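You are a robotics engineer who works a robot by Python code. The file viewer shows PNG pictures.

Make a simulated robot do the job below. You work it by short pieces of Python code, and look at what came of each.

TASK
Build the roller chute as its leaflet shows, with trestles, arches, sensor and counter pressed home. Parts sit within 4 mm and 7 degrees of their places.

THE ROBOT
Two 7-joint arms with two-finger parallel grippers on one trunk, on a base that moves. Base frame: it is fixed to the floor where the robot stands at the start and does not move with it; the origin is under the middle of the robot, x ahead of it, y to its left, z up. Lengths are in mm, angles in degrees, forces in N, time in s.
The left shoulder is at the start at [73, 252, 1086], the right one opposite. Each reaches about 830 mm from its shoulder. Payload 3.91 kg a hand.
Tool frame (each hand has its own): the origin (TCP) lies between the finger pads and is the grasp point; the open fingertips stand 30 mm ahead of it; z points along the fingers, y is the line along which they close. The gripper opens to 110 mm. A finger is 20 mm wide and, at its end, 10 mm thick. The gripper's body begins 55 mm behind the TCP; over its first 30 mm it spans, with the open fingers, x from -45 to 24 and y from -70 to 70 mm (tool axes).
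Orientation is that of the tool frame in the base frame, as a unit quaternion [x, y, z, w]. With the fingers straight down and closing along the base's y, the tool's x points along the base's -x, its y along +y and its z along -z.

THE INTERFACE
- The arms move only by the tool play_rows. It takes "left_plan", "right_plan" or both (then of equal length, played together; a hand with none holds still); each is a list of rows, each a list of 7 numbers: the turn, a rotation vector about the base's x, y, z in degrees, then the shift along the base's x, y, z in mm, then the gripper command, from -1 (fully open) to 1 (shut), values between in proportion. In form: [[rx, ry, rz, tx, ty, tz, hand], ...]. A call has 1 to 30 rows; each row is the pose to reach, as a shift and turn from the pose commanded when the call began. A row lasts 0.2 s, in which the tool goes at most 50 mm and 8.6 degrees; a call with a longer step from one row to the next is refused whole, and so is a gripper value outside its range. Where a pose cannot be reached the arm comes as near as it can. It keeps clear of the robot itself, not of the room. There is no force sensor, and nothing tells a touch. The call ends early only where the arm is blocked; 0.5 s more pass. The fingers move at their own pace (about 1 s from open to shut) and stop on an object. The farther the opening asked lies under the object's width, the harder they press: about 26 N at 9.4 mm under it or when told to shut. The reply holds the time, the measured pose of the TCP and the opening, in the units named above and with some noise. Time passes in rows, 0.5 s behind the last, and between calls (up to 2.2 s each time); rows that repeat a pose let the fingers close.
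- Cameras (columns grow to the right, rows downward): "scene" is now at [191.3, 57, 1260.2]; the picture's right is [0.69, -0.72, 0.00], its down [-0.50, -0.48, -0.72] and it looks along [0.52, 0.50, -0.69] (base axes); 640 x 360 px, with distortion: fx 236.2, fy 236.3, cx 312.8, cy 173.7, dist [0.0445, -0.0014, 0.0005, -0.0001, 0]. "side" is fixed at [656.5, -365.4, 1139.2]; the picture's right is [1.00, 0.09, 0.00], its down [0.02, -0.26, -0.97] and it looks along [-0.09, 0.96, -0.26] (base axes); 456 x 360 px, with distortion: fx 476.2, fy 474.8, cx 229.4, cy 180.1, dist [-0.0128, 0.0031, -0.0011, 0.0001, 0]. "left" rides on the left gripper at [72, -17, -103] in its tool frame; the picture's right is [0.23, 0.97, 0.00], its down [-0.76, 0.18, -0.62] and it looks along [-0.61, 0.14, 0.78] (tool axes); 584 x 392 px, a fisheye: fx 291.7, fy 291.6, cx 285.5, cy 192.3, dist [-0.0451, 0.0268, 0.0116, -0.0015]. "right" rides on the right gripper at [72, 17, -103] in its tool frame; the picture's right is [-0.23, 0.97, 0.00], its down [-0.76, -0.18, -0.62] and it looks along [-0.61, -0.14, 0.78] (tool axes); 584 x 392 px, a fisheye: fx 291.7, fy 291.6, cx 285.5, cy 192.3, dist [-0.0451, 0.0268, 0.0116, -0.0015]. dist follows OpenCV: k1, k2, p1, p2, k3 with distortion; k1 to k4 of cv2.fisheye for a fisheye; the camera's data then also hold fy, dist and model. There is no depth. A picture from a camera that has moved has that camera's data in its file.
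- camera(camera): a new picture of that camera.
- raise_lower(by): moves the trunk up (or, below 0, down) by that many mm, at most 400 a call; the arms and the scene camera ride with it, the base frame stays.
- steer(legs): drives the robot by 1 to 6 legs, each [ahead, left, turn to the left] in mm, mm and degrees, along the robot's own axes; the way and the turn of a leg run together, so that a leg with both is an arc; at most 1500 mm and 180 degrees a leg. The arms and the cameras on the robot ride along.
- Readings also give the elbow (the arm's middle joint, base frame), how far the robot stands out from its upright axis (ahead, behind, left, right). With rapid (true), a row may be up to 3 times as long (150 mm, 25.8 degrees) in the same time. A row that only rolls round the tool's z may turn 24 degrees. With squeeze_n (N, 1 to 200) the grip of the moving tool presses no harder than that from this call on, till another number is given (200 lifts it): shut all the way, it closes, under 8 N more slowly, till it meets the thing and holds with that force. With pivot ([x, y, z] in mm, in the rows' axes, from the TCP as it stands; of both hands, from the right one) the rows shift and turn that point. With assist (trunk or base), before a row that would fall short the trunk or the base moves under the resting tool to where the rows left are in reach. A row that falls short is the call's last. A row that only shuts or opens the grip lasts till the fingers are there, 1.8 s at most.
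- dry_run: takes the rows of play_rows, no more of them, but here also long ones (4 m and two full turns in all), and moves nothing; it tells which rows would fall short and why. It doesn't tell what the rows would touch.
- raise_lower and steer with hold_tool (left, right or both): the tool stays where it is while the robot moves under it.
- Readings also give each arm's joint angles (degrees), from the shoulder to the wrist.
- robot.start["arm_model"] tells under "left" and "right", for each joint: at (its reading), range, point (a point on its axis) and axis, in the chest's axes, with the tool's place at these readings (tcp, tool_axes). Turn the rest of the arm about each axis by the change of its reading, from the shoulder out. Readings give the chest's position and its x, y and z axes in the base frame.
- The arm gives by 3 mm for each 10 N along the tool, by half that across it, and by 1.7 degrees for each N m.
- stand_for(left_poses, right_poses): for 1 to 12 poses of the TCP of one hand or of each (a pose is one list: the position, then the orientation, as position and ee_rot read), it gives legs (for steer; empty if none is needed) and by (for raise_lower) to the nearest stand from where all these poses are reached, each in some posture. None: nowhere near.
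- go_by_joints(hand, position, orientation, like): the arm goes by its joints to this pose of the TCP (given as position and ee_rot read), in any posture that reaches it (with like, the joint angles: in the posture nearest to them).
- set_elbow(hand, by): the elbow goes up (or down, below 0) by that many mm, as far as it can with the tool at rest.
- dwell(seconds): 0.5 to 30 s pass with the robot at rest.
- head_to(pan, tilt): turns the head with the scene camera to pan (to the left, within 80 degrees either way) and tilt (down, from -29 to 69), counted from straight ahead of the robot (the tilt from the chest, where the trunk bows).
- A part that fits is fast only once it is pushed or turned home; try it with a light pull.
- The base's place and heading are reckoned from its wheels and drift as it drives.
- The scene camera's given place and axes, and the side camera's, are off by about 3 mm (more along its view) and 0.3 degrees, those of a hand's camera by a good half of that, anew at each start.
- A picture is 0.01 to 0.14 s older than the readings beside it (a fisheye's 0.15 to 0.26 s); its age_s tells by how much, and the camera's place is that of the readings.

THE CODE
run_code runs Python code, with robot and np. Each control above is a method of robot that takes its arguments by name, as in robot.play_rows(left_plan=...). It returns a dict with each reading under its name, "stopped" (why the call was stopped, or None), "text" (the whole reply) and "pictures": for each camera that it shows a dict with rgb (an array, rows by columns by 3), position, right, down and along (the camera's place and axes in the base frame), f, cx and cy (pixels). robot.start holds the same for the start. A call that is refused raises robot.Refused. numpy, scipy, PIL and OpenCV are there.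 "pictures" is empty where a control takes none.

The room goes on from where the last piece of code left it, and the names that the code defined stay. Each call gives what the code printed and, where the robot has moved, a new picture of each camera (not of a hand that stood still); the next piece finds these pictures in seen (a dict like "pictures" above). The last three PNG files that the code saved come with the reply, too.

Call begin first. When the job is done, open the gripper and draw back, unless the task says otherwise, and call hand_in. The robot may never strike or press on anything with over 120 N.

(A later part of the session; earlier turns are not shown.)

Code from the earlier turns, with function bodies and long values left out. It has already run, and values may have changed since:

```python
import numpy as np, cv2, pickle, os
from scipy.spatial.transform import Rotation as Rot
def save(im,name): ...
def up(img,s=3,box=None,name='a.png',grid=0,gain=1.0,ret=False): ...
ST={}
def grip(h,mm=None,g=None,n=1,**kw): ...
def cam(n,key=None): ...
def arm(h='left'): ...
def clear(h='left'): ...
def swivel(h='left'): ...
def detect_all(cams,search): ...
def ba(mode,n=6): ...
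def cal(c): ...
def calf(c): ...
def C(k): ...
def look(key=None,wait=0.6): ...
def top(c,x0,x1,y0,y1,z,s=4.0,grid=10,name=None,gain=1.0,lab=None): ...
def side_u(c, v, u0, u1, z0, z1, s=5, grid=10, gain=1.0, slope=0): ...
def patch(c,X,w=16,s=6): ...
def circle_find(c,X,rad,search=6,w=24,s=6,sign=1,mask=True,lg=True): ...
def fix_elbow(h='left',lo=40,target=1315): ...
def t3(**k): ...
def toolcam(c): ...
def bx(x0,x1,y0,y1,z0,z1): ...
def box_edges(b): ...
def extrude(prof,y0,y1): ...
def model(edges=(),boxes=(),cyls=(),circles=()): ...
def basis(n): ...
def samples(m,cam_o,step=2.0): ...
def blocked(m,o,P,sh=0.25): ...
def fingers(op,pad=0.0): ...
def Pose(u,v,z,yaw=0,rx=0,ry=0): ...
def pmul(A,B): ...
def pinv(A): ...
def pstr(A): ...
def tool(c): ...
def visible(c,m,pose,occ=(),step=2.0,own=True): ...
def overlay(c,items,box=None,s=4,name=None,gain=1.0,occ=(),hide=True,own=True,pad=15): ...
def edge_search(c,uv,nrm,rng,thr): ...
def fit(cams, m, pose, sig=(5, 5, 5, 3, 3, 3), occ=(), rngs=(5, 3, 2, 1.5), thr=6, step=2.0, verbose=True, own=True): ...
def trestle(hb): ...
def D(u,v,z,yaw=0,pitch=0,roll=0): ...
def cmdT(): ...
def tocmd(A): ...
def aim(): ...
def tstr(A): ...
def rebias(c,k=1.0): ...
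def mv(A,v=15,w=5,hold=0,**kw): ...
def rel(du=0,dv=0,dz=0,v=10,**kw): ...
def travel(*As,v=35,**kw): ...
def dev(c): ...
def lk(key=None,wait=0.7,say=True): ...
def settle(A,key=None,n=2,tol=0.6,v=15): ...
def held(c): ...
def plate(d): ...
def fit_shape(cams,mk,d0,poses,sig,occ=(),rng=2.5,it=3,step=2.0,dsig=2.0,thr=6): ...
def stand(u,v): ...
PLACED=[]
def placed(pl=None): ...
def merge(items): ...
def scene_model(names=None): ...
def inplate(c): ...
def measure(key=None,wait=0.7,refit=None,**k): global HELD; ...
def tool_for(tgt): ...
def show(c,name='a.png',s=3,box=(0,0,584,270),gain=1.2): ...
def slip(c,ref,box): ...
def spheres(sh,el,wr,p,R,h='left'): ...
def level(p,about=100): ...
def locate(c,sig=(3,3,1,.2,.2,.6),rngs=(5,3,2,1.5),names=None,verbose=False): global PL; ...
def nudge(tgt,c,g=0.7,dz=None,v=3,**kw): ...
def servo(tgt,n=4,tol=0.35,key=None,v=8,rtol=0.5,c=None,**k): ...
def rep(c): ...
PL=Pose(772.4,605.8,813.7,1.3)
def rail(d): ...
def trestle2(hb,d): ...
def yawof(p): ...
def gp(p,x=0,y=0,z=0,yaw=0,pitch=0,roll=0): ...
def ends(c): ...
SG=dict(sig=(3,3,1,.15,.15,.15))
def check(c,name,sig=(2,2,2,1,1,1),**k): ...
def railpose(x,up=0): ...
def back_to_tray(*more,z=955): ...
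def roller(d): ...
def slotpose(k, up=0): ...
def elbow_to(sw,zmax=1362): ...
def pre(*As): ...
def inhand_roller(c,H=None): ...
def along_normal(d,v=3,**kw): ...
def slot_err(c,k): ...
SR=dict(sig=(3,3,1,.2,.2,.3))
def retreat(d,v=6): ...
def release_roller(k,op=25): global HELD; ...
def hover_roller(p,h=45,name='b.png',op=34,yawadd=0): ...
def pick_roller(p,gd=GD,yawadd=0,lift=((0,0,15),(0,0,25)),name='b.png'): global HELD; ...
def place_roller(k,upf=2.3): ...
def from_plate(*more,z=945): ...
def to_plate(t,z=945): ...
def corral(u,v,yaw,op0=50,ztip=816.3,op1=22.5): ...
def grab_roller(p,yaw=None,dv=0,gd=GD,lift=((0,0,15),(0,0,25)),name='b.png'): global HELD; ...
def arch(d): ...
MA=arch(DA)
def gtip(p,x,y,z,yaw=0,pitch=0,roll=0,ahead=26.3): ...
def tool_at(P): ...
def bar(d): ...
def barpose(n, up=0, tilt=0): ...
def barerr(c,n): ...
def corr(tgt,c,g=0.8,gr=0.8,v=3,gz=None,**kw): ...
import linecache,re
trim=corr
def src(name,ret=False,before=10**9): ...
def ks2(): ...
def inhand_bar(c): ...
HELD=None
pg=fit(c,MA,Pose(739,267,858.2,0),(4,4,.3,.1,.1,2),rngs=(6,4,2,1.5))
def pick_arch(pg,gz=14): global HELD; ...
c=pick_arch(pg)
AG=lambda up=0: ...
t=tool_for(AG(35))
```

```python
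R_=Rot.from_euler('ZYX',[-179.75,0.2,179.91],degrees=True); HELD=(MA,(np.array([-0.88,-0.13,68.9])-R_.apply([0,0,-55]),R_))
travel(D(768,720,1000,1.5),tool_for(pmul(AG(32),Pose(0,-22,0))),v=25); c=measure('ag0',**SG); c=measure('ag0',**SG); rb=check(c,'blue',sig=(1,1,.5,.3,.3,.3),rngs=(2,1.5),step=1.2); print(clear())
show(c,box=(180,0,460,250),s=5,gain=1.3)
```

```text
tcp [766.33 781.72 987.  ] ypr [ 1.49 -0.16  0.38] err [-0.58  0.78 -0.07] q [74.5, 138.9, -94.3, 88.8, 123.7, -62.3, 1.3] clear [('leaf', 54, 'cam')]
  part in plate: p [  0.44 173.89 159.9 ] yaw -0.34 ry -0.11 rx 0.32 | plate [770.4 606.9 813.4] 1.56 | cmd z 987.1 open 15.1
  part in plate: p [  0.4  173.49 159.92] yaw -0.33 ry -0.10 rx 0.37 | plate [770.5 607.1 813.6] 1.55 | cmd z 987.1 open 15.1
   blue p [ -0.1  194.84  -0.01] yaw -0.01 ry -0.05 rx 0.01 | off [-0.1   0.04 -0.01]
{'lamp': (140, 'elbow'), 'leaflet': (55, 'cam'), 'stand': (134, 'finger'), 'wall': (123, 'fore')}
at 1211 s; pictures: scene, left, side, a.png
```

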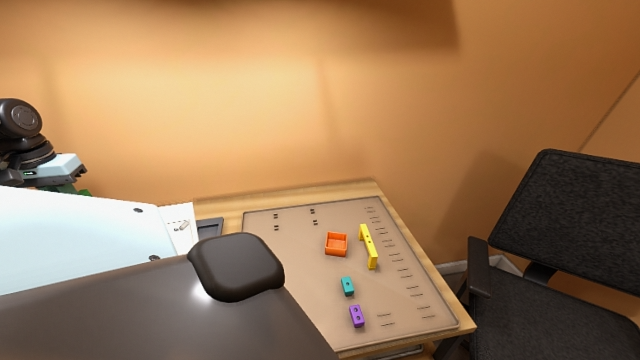

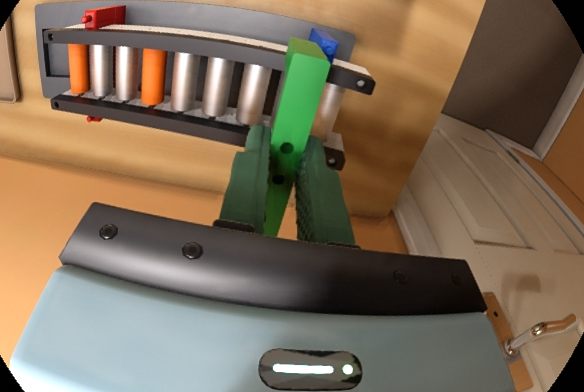

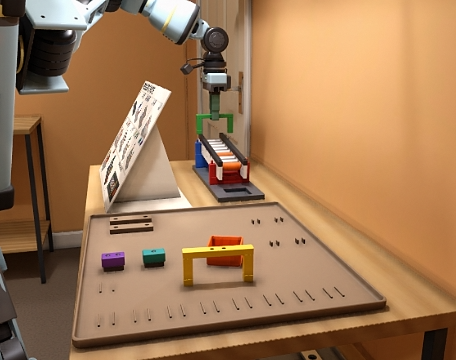

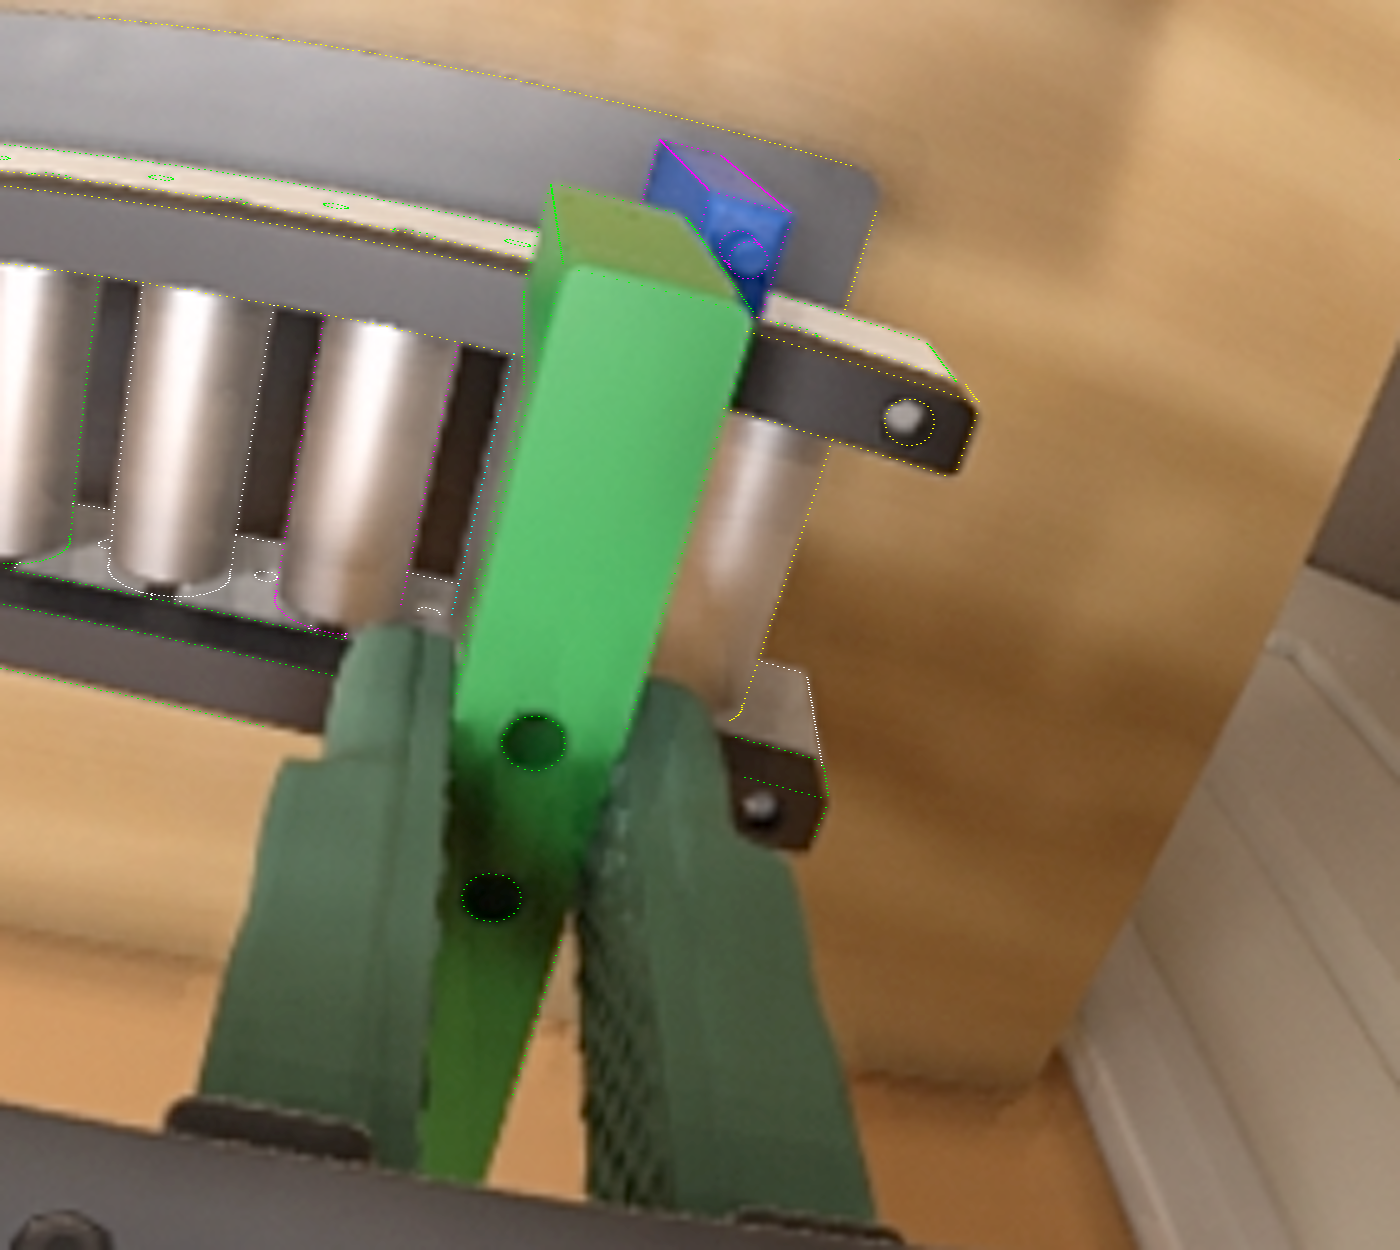

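```python
def legerr(c,seat):
    d=pmul(pinv(seat),inplate(c)); L=[d[1].apply([s*46.1,0,-55])+d[0]-[s*46.1,0,-55] for s in(-1,1)]
    e=d[1].as_euler('ZYX',degrees=True); print('   near leg',np.round(L[0],2),' far leg',np.round(L[1],2),'rx %.2f'%e[2]); return L
def align_arch(A,upv,tol,n=6,v=5,key='a'):
    mv(tool_for(A(upv)),v=v)
    for i in range(n):
        c=measure(key,**SG); L=legerr(c,A(0))
        if max(np.abs(l[:2]).max() for l in L)<tol and abs(L[0][2]-upv)<1.3: break
        trim(A(upv),c,g=0.7,gr=0.5)
    return c
AG=lambda up=0: Pose(-0.05,194.82,130+up)
c=align_arch(AG,25,0.7,n=3); c=align_arch(AG,12.5,0.33,v=3,key='ag1'); show(c,box=(220,0,400,200),s=6,gain=1.3)
```

```text
part in plate: p [  0.21 194.48 155.36] yaw 0.18 ry 0.19 rx -0.11 | plate [771.1 607.5 813.6] 1.57 | cmd z 982.1 open 15.1
   near leg [ 0.08 -0.59 25.52]  far leg [ 0.08 -0.3  25.21] rx -0.11
  part in plate: p [ -0.57 194.79 142.12] yaw 0.20 ry 0.05 rx -0.09 | plate [770.6 608.4 813.7] 1.64 | cmd z 969.2 open 15.1
   near leg [-0.56 -0.28 12.16]  far leg [-0.56  0.04 12.09] rx -0.09
  part in plate: p [  0.39 195.05 142.36] yaw 0.21 ry 0.18 rx -0.11 | plate [771.  607.4 814.1] 1.61 | cmd z 969.5 open 15.1
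   near leg [ 0.27 -0.04 12.5 ]  far leg [ 0.27  0.29 12.21] rx -0.11
at 1216 s; pictures: scene, left, side, a.png
```

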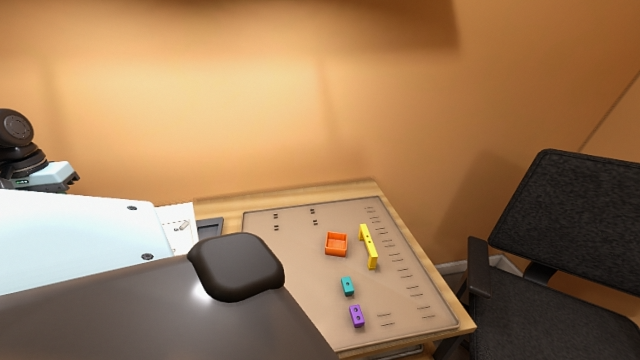

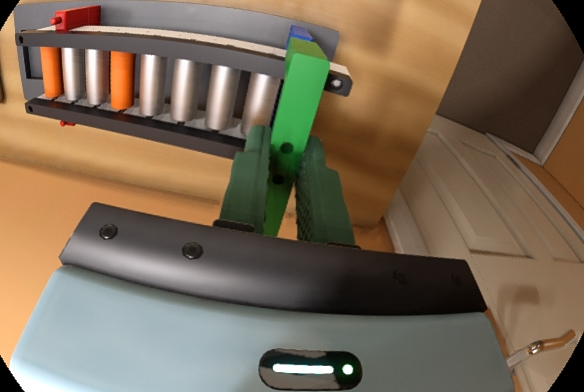

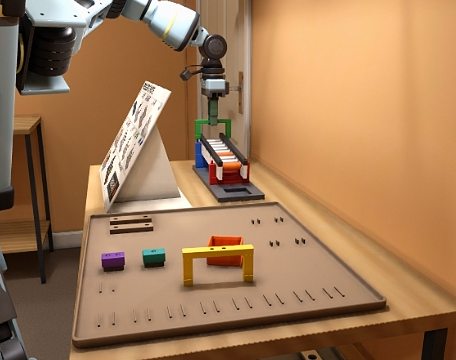

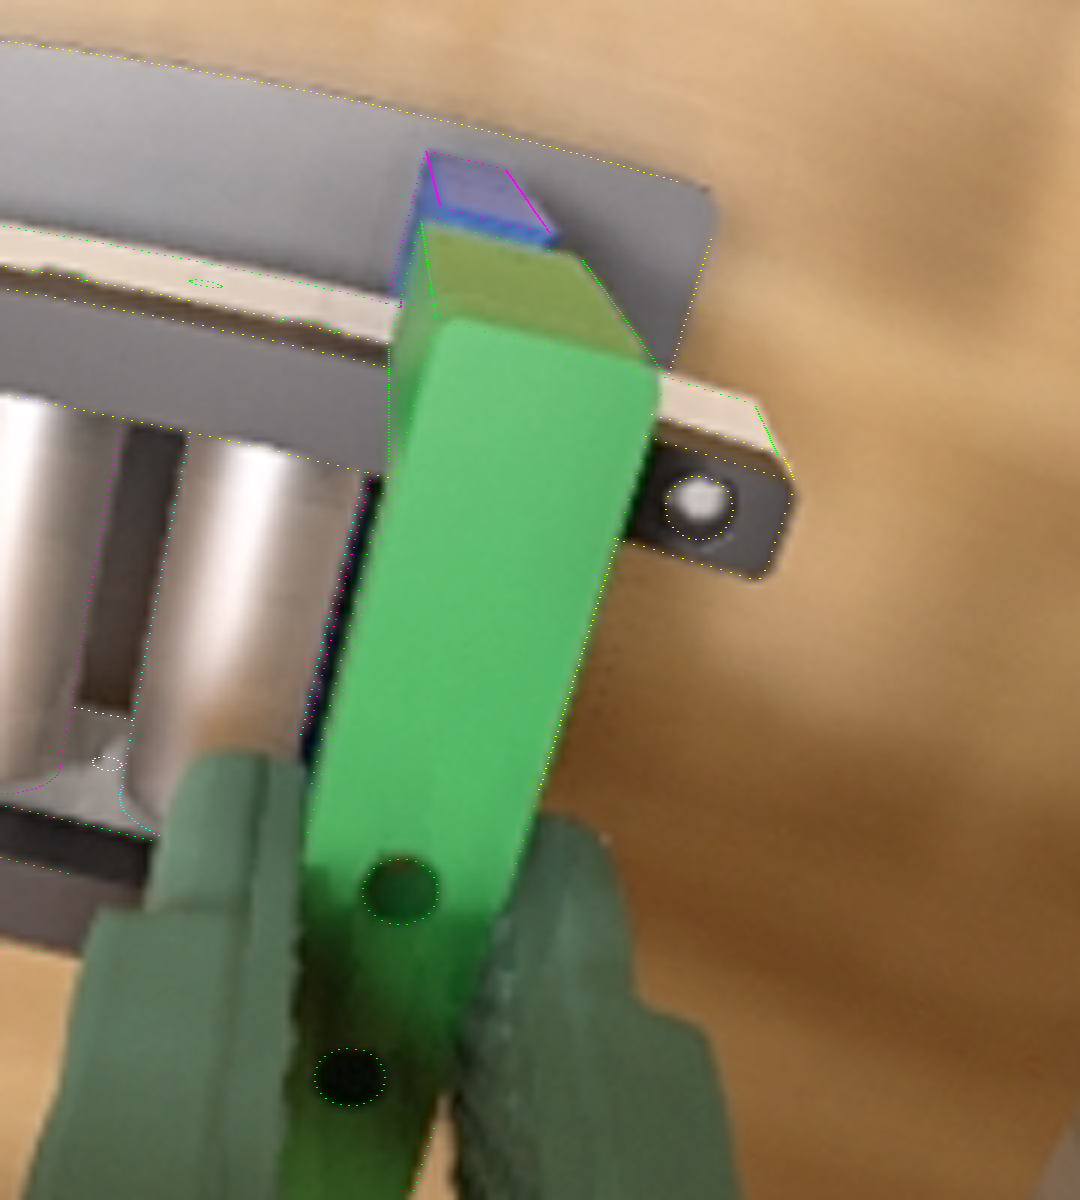

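```python
ref=c
def inhand(c,sig=(1,.3,1.5,.3,1.5,.3),**k):
    ph=fit(c,HELD[0],held(c)[1],sig,rngs=(3,2,1.5),step=1.2,verbose=False,**k); h=pmul(pinv(tool(c)),ph); d=pmul(pinv(HELD[1]),h); print('   in-hand change',np.round(d[0],2),np.round(d[1].as_rotvec(degrees=True),2)); return h
inhand(c)
for upv in(9.5,6.5,3.5):
    trim(AG(upv),c,g=0.5,gr=0.3,gz=0.9,v=1.5); c=measure('ag2',**SG); L=legerr(c,AG(0)); inhand(c); print('   slip',slip(c,ref,(276,134,300,190)))
    if L[0][2]>upv+1.8: print('held up'); break
show(c,box=(220,0,400,200),s=6,gain=1.3)
```

```text
in-hand change [-0.51 -0.13  0.69] [ 0.01 -0.47 -0.15]
  part in plate: p [  0.5  194.71 140.59] yaw -0.32 ry 0.14 rx -0.07 | plate [771.5 608.4 814. ] 1.64 | cmd z 966.9 open 15.1
   near leg [ 0.42  0.08 10.7 ]  far leg [ 0.41 -0.44 10.48] rx -0.07
   in-hand change [-0.48 -0.13  0.64] [ 0.02 -0.49 -0.14]
   slip (array([0., 0.]), 1.0)
  part in plate: p [ -0.06 195.25 136.29] yaw -0.29 ry 0.06 rx -0.11 | plate [770.3 607.9 813.2] 1.51 | cmd z 963.3 open 15.1
   near leg [-0.07  0.55  6.34]  far leg [-0.07  0.08  6.25] rx -0.11
   in-hand change [-0.47 -0.12  0.65] [ 0.   -0.58 -0.16]
   slip (array([0., 0.]), 1.0)
  part in plate: p [ -0.3  195.44 134.03] yaw -0.23 ry 0.12 rx -0.07 | plate [771.9 607.3 813.4] 1.48 | cmd z 960.7 open 15.1
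   near leg [-0.37  0.74  4.13]  far leg [-0.37  0.37  3.93] rx -0.07
   in-hand change [-0.45 -0.1   0.66] [-0.01 -0.63 -0.18]
   slip (array([0.25, 0.25]), 0.99)
at 1221 s; pictures: scene, left, side, a.png
```

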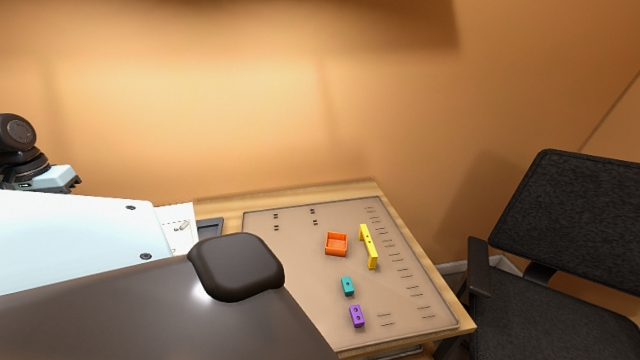

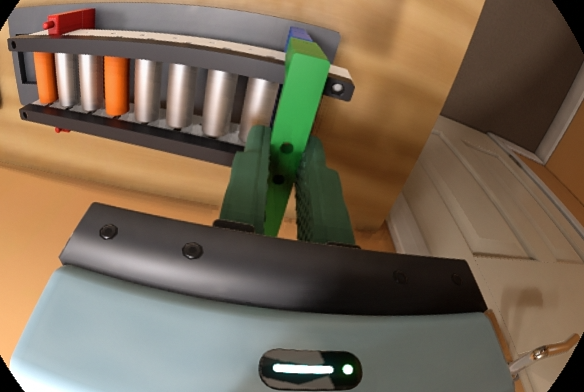

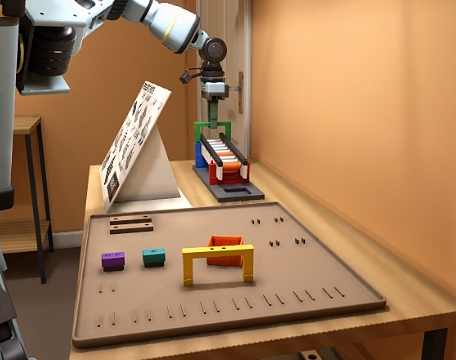

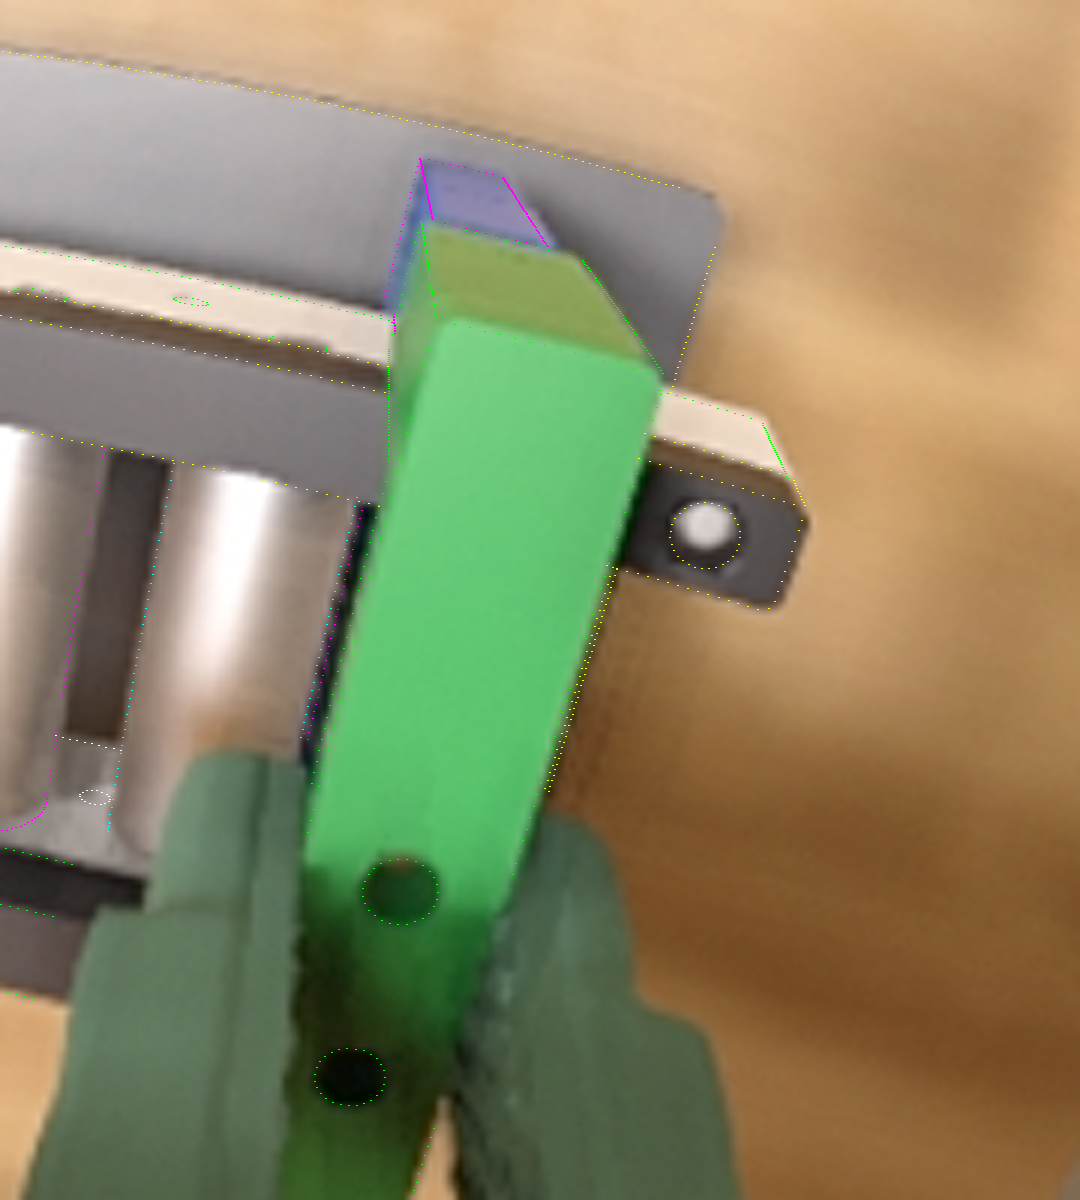

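```python
SBX=(276,134,300,190)
def rep2(c,seat): L=legerr(c,seat); print('   slip',slip(c,ref,SBX),'tcp z %.1f'%c['P'][2]); return L
z0=cmdT()[0][2]
rel(dv=-0.4,dz=-2.5,v=1.5); c=measure(**SG); rep2(c,AG(0))
for dz in(-3,-3,-3,-3):
    rel(dz=dz,v=1.5,lag=25); c=measure(**SG); rep2(c,AG(0))
show(c,box=(220,0,400,200),s=6,gain=1.3)
```

```text
part in plate: p [ -0.48 195.21 131.52] yaw -0.22 ry -0.12 rx -0.05 | plate [770.3 608.  814.4] 1.52 | cmd z 958.2 open 15.1
   near leg [-0.32  0.51  1.42]  far leg [-0.32  0.16  1.61] rx -0.05
   slip (array([0.75, 0.5 ]), 0.97) tcp z 959.5
  part in plate: p [ -0.56 195.24 131.82] yaw -0.23 ry -0.11 rx 0.04 | plate [770.8 607.8 814.2] 1.6 | cmd z 955.2 open 15.1
   near leg [-0.41  0.64  1.73]  far leg [-0.41  0.27  1.91] rx 0.04
   slip (array([0.75, 0.5 ]), 0.97) tcp z 959.5
  part in plate: p [ -0.55 195.24 131.48] yaw -0.21 ry -0.21 rx 0.02 | plate [769.8 607.5 813.8] 1.57 | cmd z 952.2 open 15.1
   near leg [-0.29  0.61  1.31]  far leg [-0.29  0.27  1.65] rx 0.02
   slip (array([0.75, 0.5 ]), 0.97) tcp z 958.8
  part in plate: p [ -0.59 195.18 131.52] yaw -0.18 ry -0.35 rx 0.14 | plate [769.8 607.8 814.1] 1.56 | cmd z 949.2 open 15.1
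   near leg [-0.2   0.63  1.23]  far leg [-0.2   0.34  1.8 ] rx 0.14
   slip (array([0.75, 0.5 ]), 0.97) tcp z 959.1
  part in plate: p [ -0.54 195.31 131.3 ] yaw -0.13 ry -0.58 rx 0.18 | plate [769.2 607.1 814. ] 1.52 | cmd z 946.2 open 15.1
   near leg [0.07 0.76 0.83]  far leg [0.07 0.56 1.77] rx 0.18
   slip (array([0.75, 0.75]), 0.97) tcp z 958.9
at 1227 s; pictures: scene, side, a.png
```

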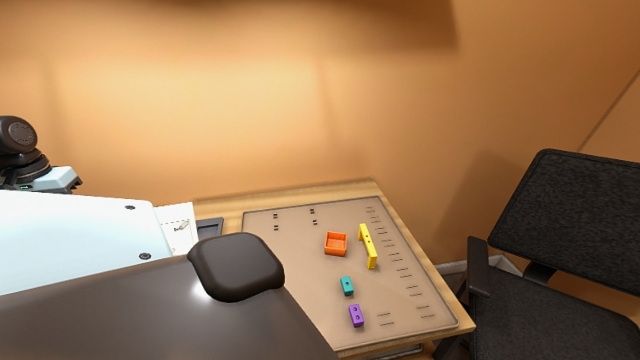

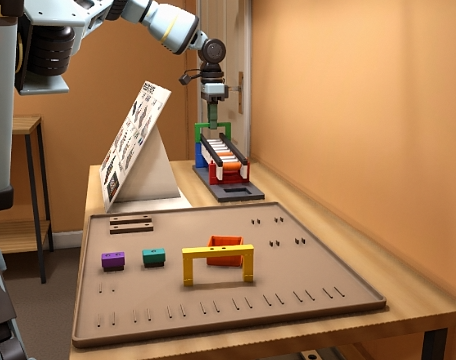

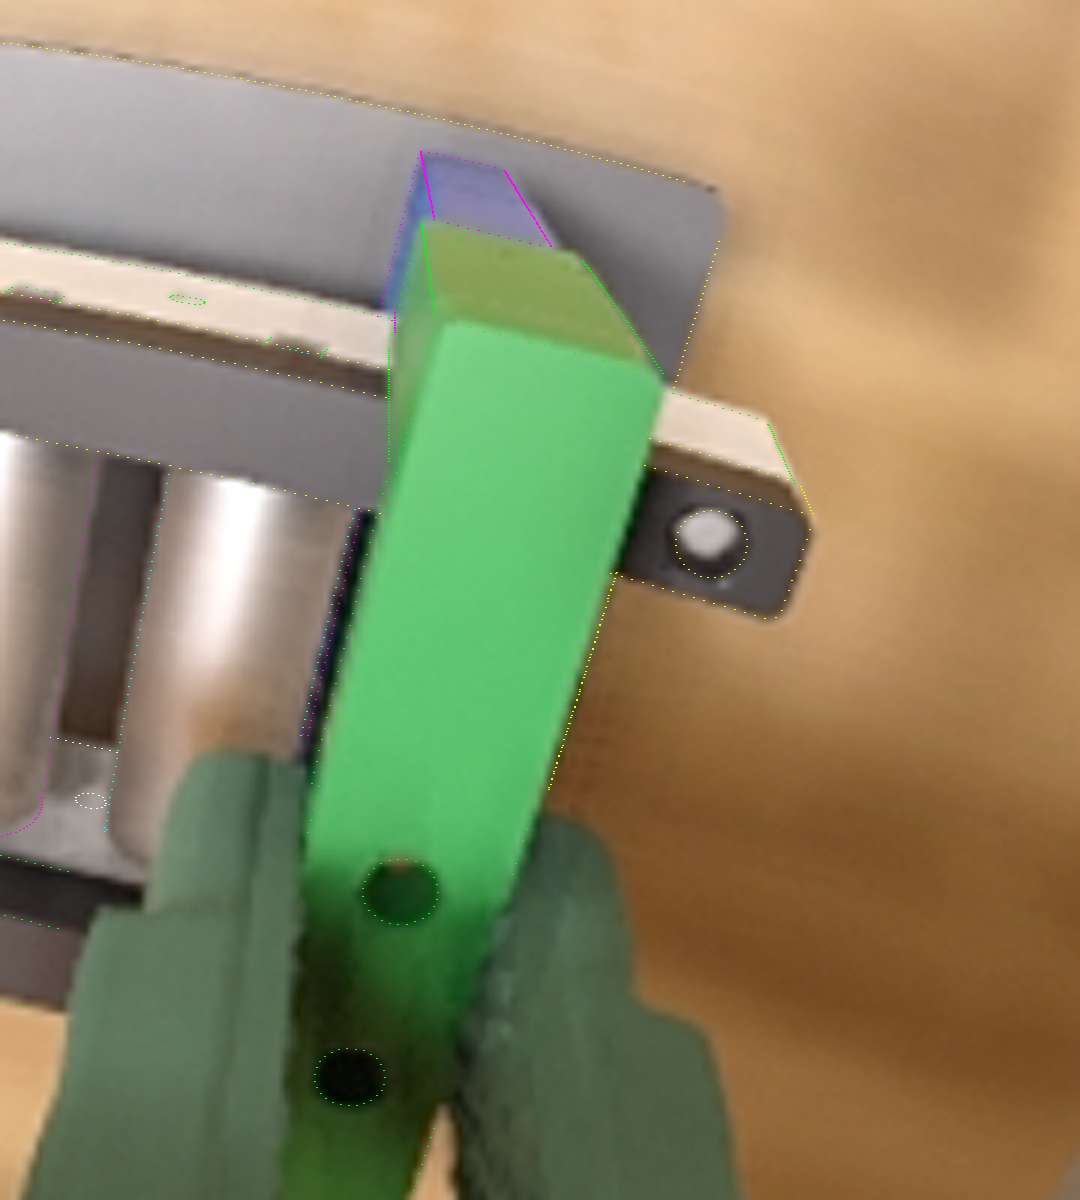

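```python
rel(dz=12,v=3,lag=25); c=measure(**SG); rep2(c,AG(0)); s0=cam('side')
for dz in(2,2,1.5):
    rel(dz=dz,v=1.5); c=measure(sig=(3,3,3,1,1,.6)); rep2(c,AG(0)); print('   plate',pstr(PL))
s1=cam('side'); save(np.hstack([up(k,9,(185,105,270,205),ret=True,gain=1.3) for k in (s0,s1)]),'b.png')
```

```text
part in plate: p [ -0.49 195.35 131.46] yaw -0.15 ry -0.35 rx 0.14 | plate [770.4 607.7 814.1] 1.56 | cmd z 958.2 open 15.1
   near leg [-0.11  0.78  1.18]  far leg [-0.11  0.55  1.74] rx 0.14
   slip (array([0.75, 0.75]), 0.97) tcp z 958.9
  part in plate: p [ -0.5  195.36 131.36] yaw -0.21 ry -0.48 rx 0.01 | plate [769.1 607.1 814.4] 1.48 | cmd z 960.2 open 15.1
   near leg [0.01 0.72 0.97]  far leg [0.   0.39 1.74] rx 0.01
   slip (array([0.75, 0.75]), 0.97) tcp z 959.0
   plate p [769.11 607.1  814.37] yaw 1.48 ry 0.35 rx -0.18
  part in plate: p [ -0.35 194.94 136.15] yaw -0.03 ry -0.05 rx 0.26 | plate [770.5 606.9 814.1] 1.51 | cmd z 962.2 open 15.1
   near leg [-0.26  0.4   6.11]  far leg [-0.26  0.35  6.19] rx 0.26
   slip (array([0.25, 0.25]), 0.99) tcp z 963.6
   plate p [770.55 606.91 814.08] yaw 1.51 ry -0.00 rx -0.16
  part in plate: p [ -0.37 195.14 136.56] yaw -0.14 ry 0.09 rx 0.10 | plate [771.3 607.1 814.4] 1.53 | cmd z 963.7 open 15.1
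   near leg [-0.41  0.53  6.63]  far leg [-0.41  0.31  6.49] rx 0.10
   slip (array([0.  , 0.25]), 0.99) tcp z 964.5
   plate p [771.3  607.13 814.42] yaw 1.53 ry -0.14 rx -0.12
at 1233 s; pictures: scene, left, side, b.png
```

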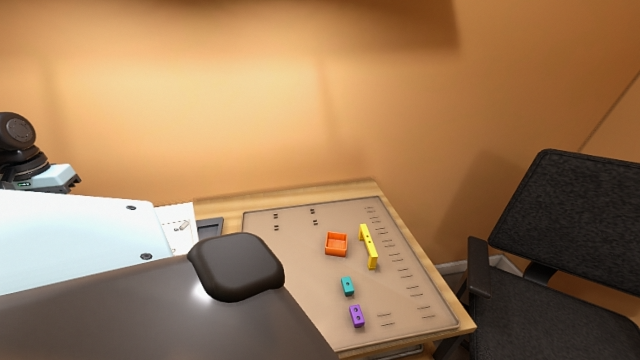

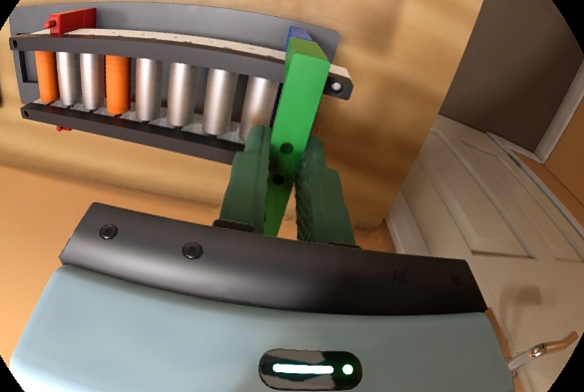

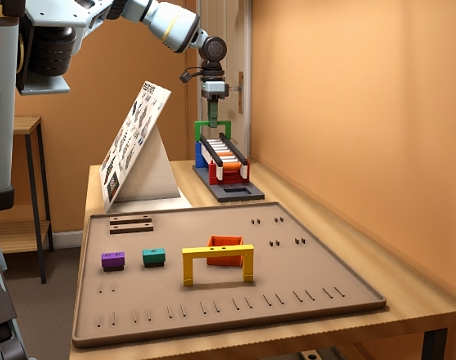

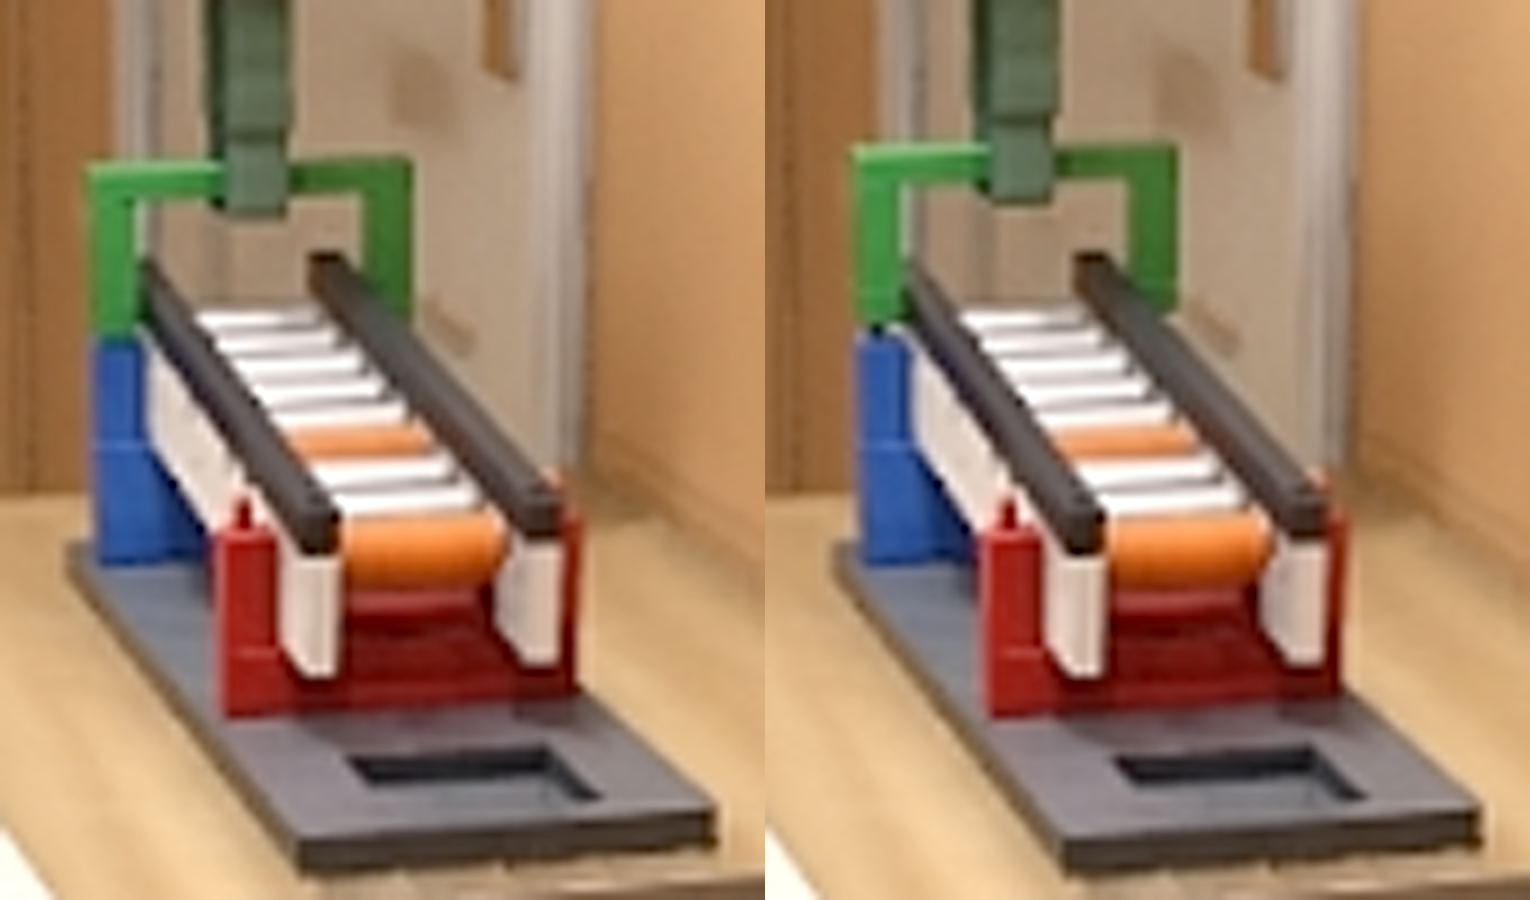

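```python
def hz(c): return inplate(c)[0][2]
def qm(**k):
    c=look(); locate(c,**(k or SG)); p_=inplate(c); s_=slip(c,ref,SBX)
    print('  cmd z %.1f tcp z %.1f  part'%(cmdT()[0][2],c['P'][2]),np.round(p_[0],2),'plate z %.1f'%PL[0][2],'slip',s_[0]); return c
rel(dv=0.3,dz=-2.5,v=1.5); c=qm()
for dz in(-1.5,-1,-1): rel(dz=dz,v=1); c=qm()
print('up')
for dz in(1,1,1,1,1): rel(dz=dz,v=1); c=qm()
```

```text
cmd z 961.2 tcp z 962.1  part [ -0.31 195.48 134.43] plate z 813.9 slip [0.25 0.25]
  cmd z 959.7 tcp z 960.7  part [ -0.22 195.5  133.53] plate z 813.6 slip [0.75 0.75]
  cmd z 958.7 tcp z 959.3  part [ -0.13 195.46 131.99] plate z 813.6 slip [0.75 0.75]
  cmd z 957.7 tcp z 958.6  part [ -0.29 195.59 131.72] plate z 813.4 slip [0.75 0.75]
up
  cmd z 958.7 tcp z 958.7  part [ -0.2  195.55 131.66] plate z 813.5 slip [0.75 0.75]
  cmd z 959.7 tcp z 959.8  part [ -0.19 195.59 132.6 ] plate z 813.6 slip [0.75 0.75]
  cmd z 960.7 tcp z 960.2  part [ -0.19 195.64 133.55] plate z 813.0 slip [0.25 0.5 ]
  cmd z 961.7 tcp z 961.7  part [ -0.24 195.47 134.65] plate z 813.4 slip [0.25 0.5 ]
  cmd z 962.7 tcp z 962.1  part [ -0.13 195.5  135.2 ] plate z 813.2 slip [0.   0.25]
at 1242 s; pictures: scene, side
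```

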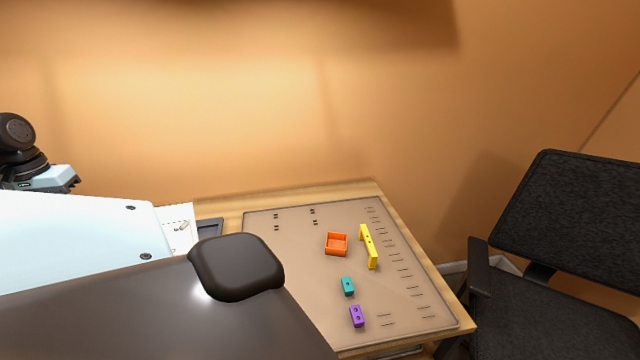

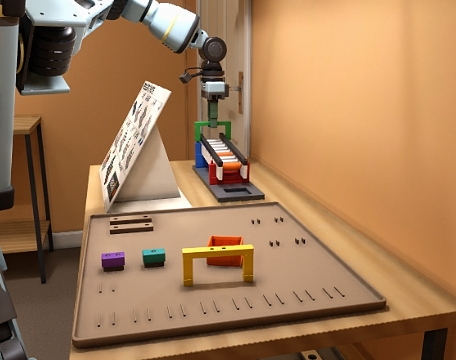

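```python
rel(dz=-4.5,v=1.5); c=qm()
for dz in(-6,-6): rel(dz=dz,v=1.5,lag=25,hold=2); c=qm()
print('up'); rel(dz=11.5,v=3,lag=25); c=qm()
for dz in(1,1,0.6): rel(dz=dz,v=0.7); c=qm()
```

```text
cmd z 958.2 tcp z 959.4  part [ -0.58 195.59 131.84] plate z 814.0 slip [0.75 0.75]
  cmd z 952.2 tcp z 958.4  part [ -0.7  195.49 131.33] plate z 813.7 slip [0.75 0.75]
  cmd z 946.2 tcp z 958.4  part [ -0.74 195.57 131.14] plate z 813.6 slip [0.5  0.75]
up
  cmd z 957.7 tcp z 958.7  part [ -0.43 195.91 131.71] plate z 813.6 slip [0.75 1.  ]
  cmd z 958.7 tcp z 959.6  part [ -0.27 195.58 132.18] plate z 813.9 slip [0.5  0.75]
  cmd z 959.7 tcp z 960.0  part [ -0.27 195.38 132.88] plate z 813.5 slip [0.75 1.  ]
  cmd z 960.3 tcp z 961.7  part [ -0.28 195.51 133.71] plate z 814.3 slip [0.25 0.75]
at 1253 s; pictures: scene, side
```

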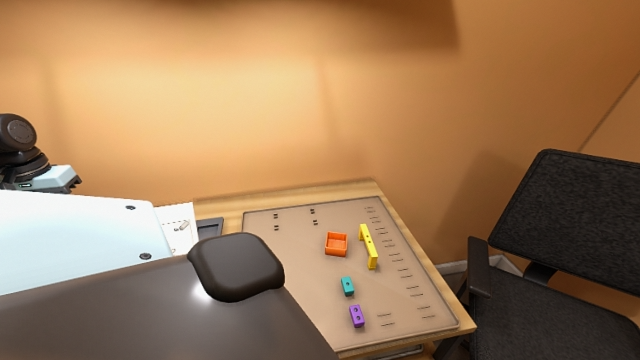

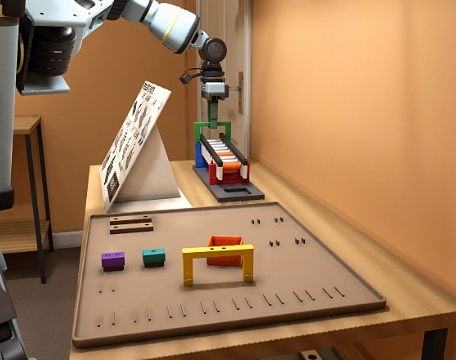

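```python
rel(dz=-3.8,v=1.5); c=qm(); grip('left',30,n=2); c=lk('ag5'); HELD=None
rel(dz=35,v=8); PLACED.append(('green',MA,AG(1.5)))
A1=D(790,740,985,0,0,30); A2=D(790,735,960,0,0,50); pre(A1,A2)
travel(D(775,780,1000,0,0,10),A1,v=20); c1=measure('ag6',**SR); check(c1,'green',sig=(2,2,3,1,1,1))
show(c1,box=(180,0,460,250),s=5,gain=1.3)
```

```text
cmd z 956.5 tcp z 958.5  part [ -0.32 195.77 131.3 ] plate z 813.6 slip [0.75 1.  ]
left opening 30.0 pos [462.9, 1007.5, 957.3] 
  tool p [764.62 803.16 956.99] ypr [ 1.82 -0.26  0.12] dev [-0.09  0.39 -0.29] [0.05 0.12 0.18] open 30.0
  predicted {'lamp': (40, 'elbow'), 'leaflet': (58, 'cam'), 'stand': (128, 'cam'), 'wall': (99, 'fore')} q [ 27. 126. -70. 104.  87. -64.  57.] err 0.0
tcp [790.63 740.   985.6 ] ypr [ 0.29  0.01 29.99] err [-0.07  0.57  1.34] q [45.4, 133.5, -79.7, 101.1, 101.6, -56.3, 34.9] clear [('lamp', 53, 'elbow'), ('leaf', 64, 'cam')]
  part in plate: - | plate [770.7 608.7 813.3] 1.65 | cmd z 984.3 open 30.0
   green p [  0.22 194.96 131.32] yaw -0.09 ry 0.21 rx 0.35 | off [ 0.27  0.14 -0.18]
at 1260 s; pictures: scene, left, side, a.png
```

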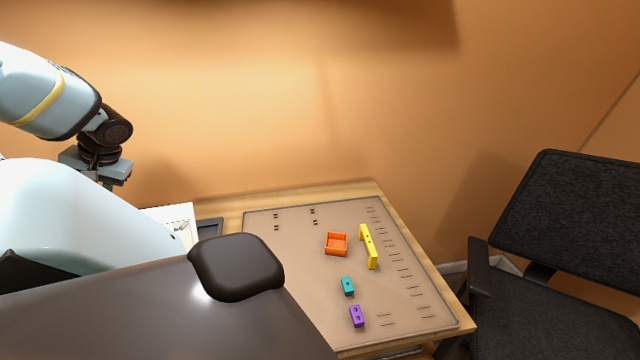

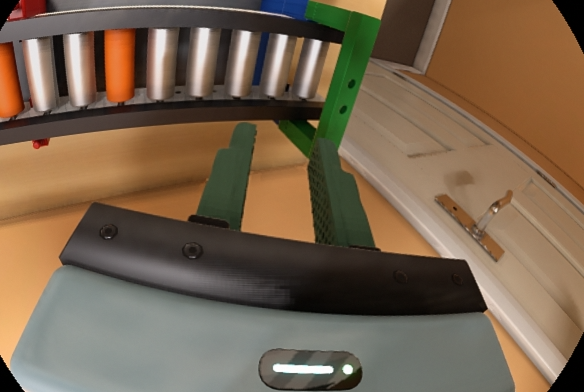

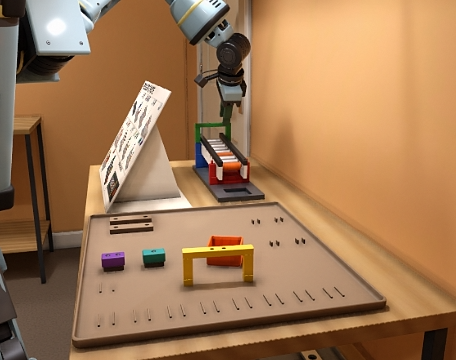

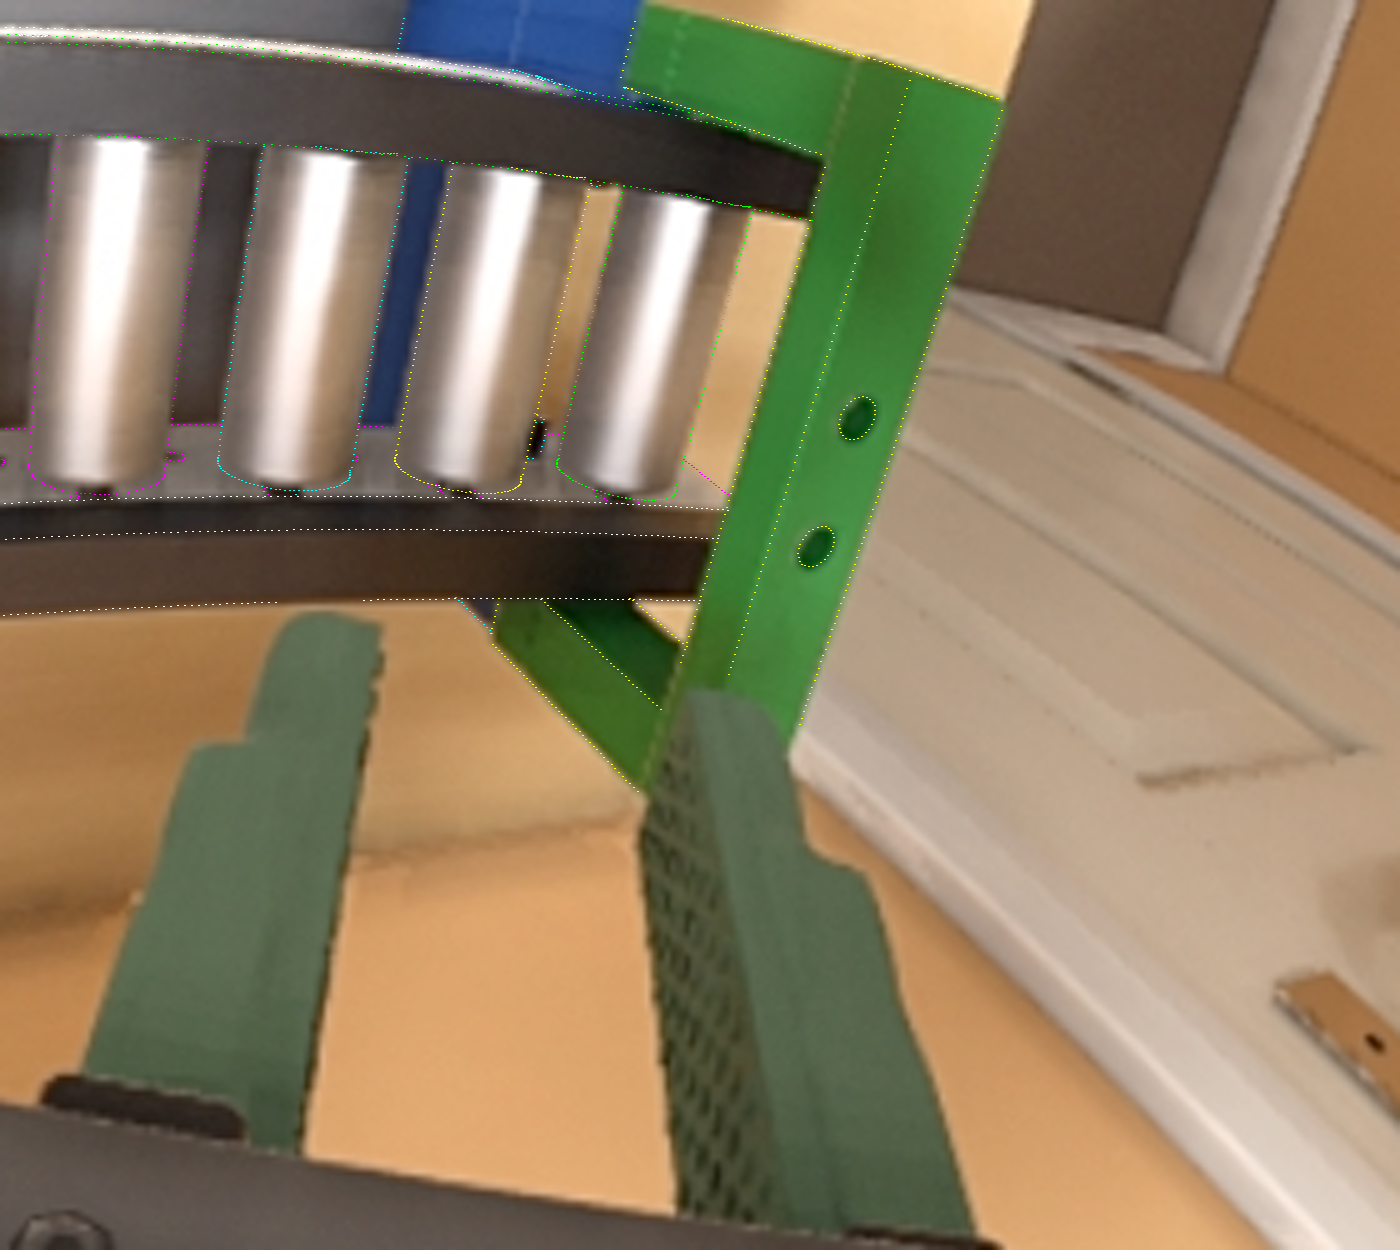

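```python
travel(D(785,680,985,0,0,15),D(775,500,970,0,0,5),v=30); travel(D(760,330,945,0),D(690,200,935,0),v=30); stand(122,250)
py=Pose(637,90,858.2,-4); travel(gp(py,0,0,65),v=25); c=lk(); rebias(c); py=fit(c,MA,py,(5,5,.3,.1,.1,3),rngs=(8,5,3,2,1.5))
overlay(c,[(MA,py)],box=(200,0,400,250),s=5,gain=1.2,name='a.png')
```

```text
elbow 1356 -> 1316 swivel 28 -> 44 
tcp [774.54 499.76 969.  ] ypr [-0.    0.15  5.09] err [-1.23  0.38 -0.05] q [66.1, 119.1, -62.7, 112.6, 101.3, -70.9, 56.9] clear [('leaf', 44, 'cam')]
  elbow 1244 -> 1310 swivel 69 -> 51 
  elbow 1238 -> 1315 swivel 68 -> 46 
tcp [690.68 200.8  935.3 ] ypr [-0.03  0.13  0.09] err [-0.09  1.43  1.25] q [-17.3, 135.1, 13.1, 107.8, 116.9, -48.3, 89.5] clear [('lamp', 51, 'elbow'), ('leaf', 42, 'cam')]
walk [[129.3867207366579, -76.75138616666756, 0]] None -> [122.88 252.09   0.  ] -40.6
tcp [635.38  88.35 923.2 ] ypr [-4.2  -0.23  0.03] err [-1.62 -1.65  0.  ] q [-12.0, 132.0, 9.5, 122.2, 106.0, -45.5, 98.6] clear [('lamp', 51, 'elbow')]
  tool p [635.29  88.64 922.7 ] ypr [-4.14 -0.23 -0.  ] dev [-1.71 -1.36 -0.5 ] [ 0.02  0.23 -0.14] open 30.0
fit p [636.03  89.67 858.3 ] yaw -3.85 ry -0.02 rx -0.02 | n 314 med 0.37 dx [-0.95 -0.4   0.1  -0.02 -0.02  0.15] sd [0.21 0.08 0.28 0.1  0.1  0.14]
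at 1277 s; pictures: scene, right, left, side, a.png
```

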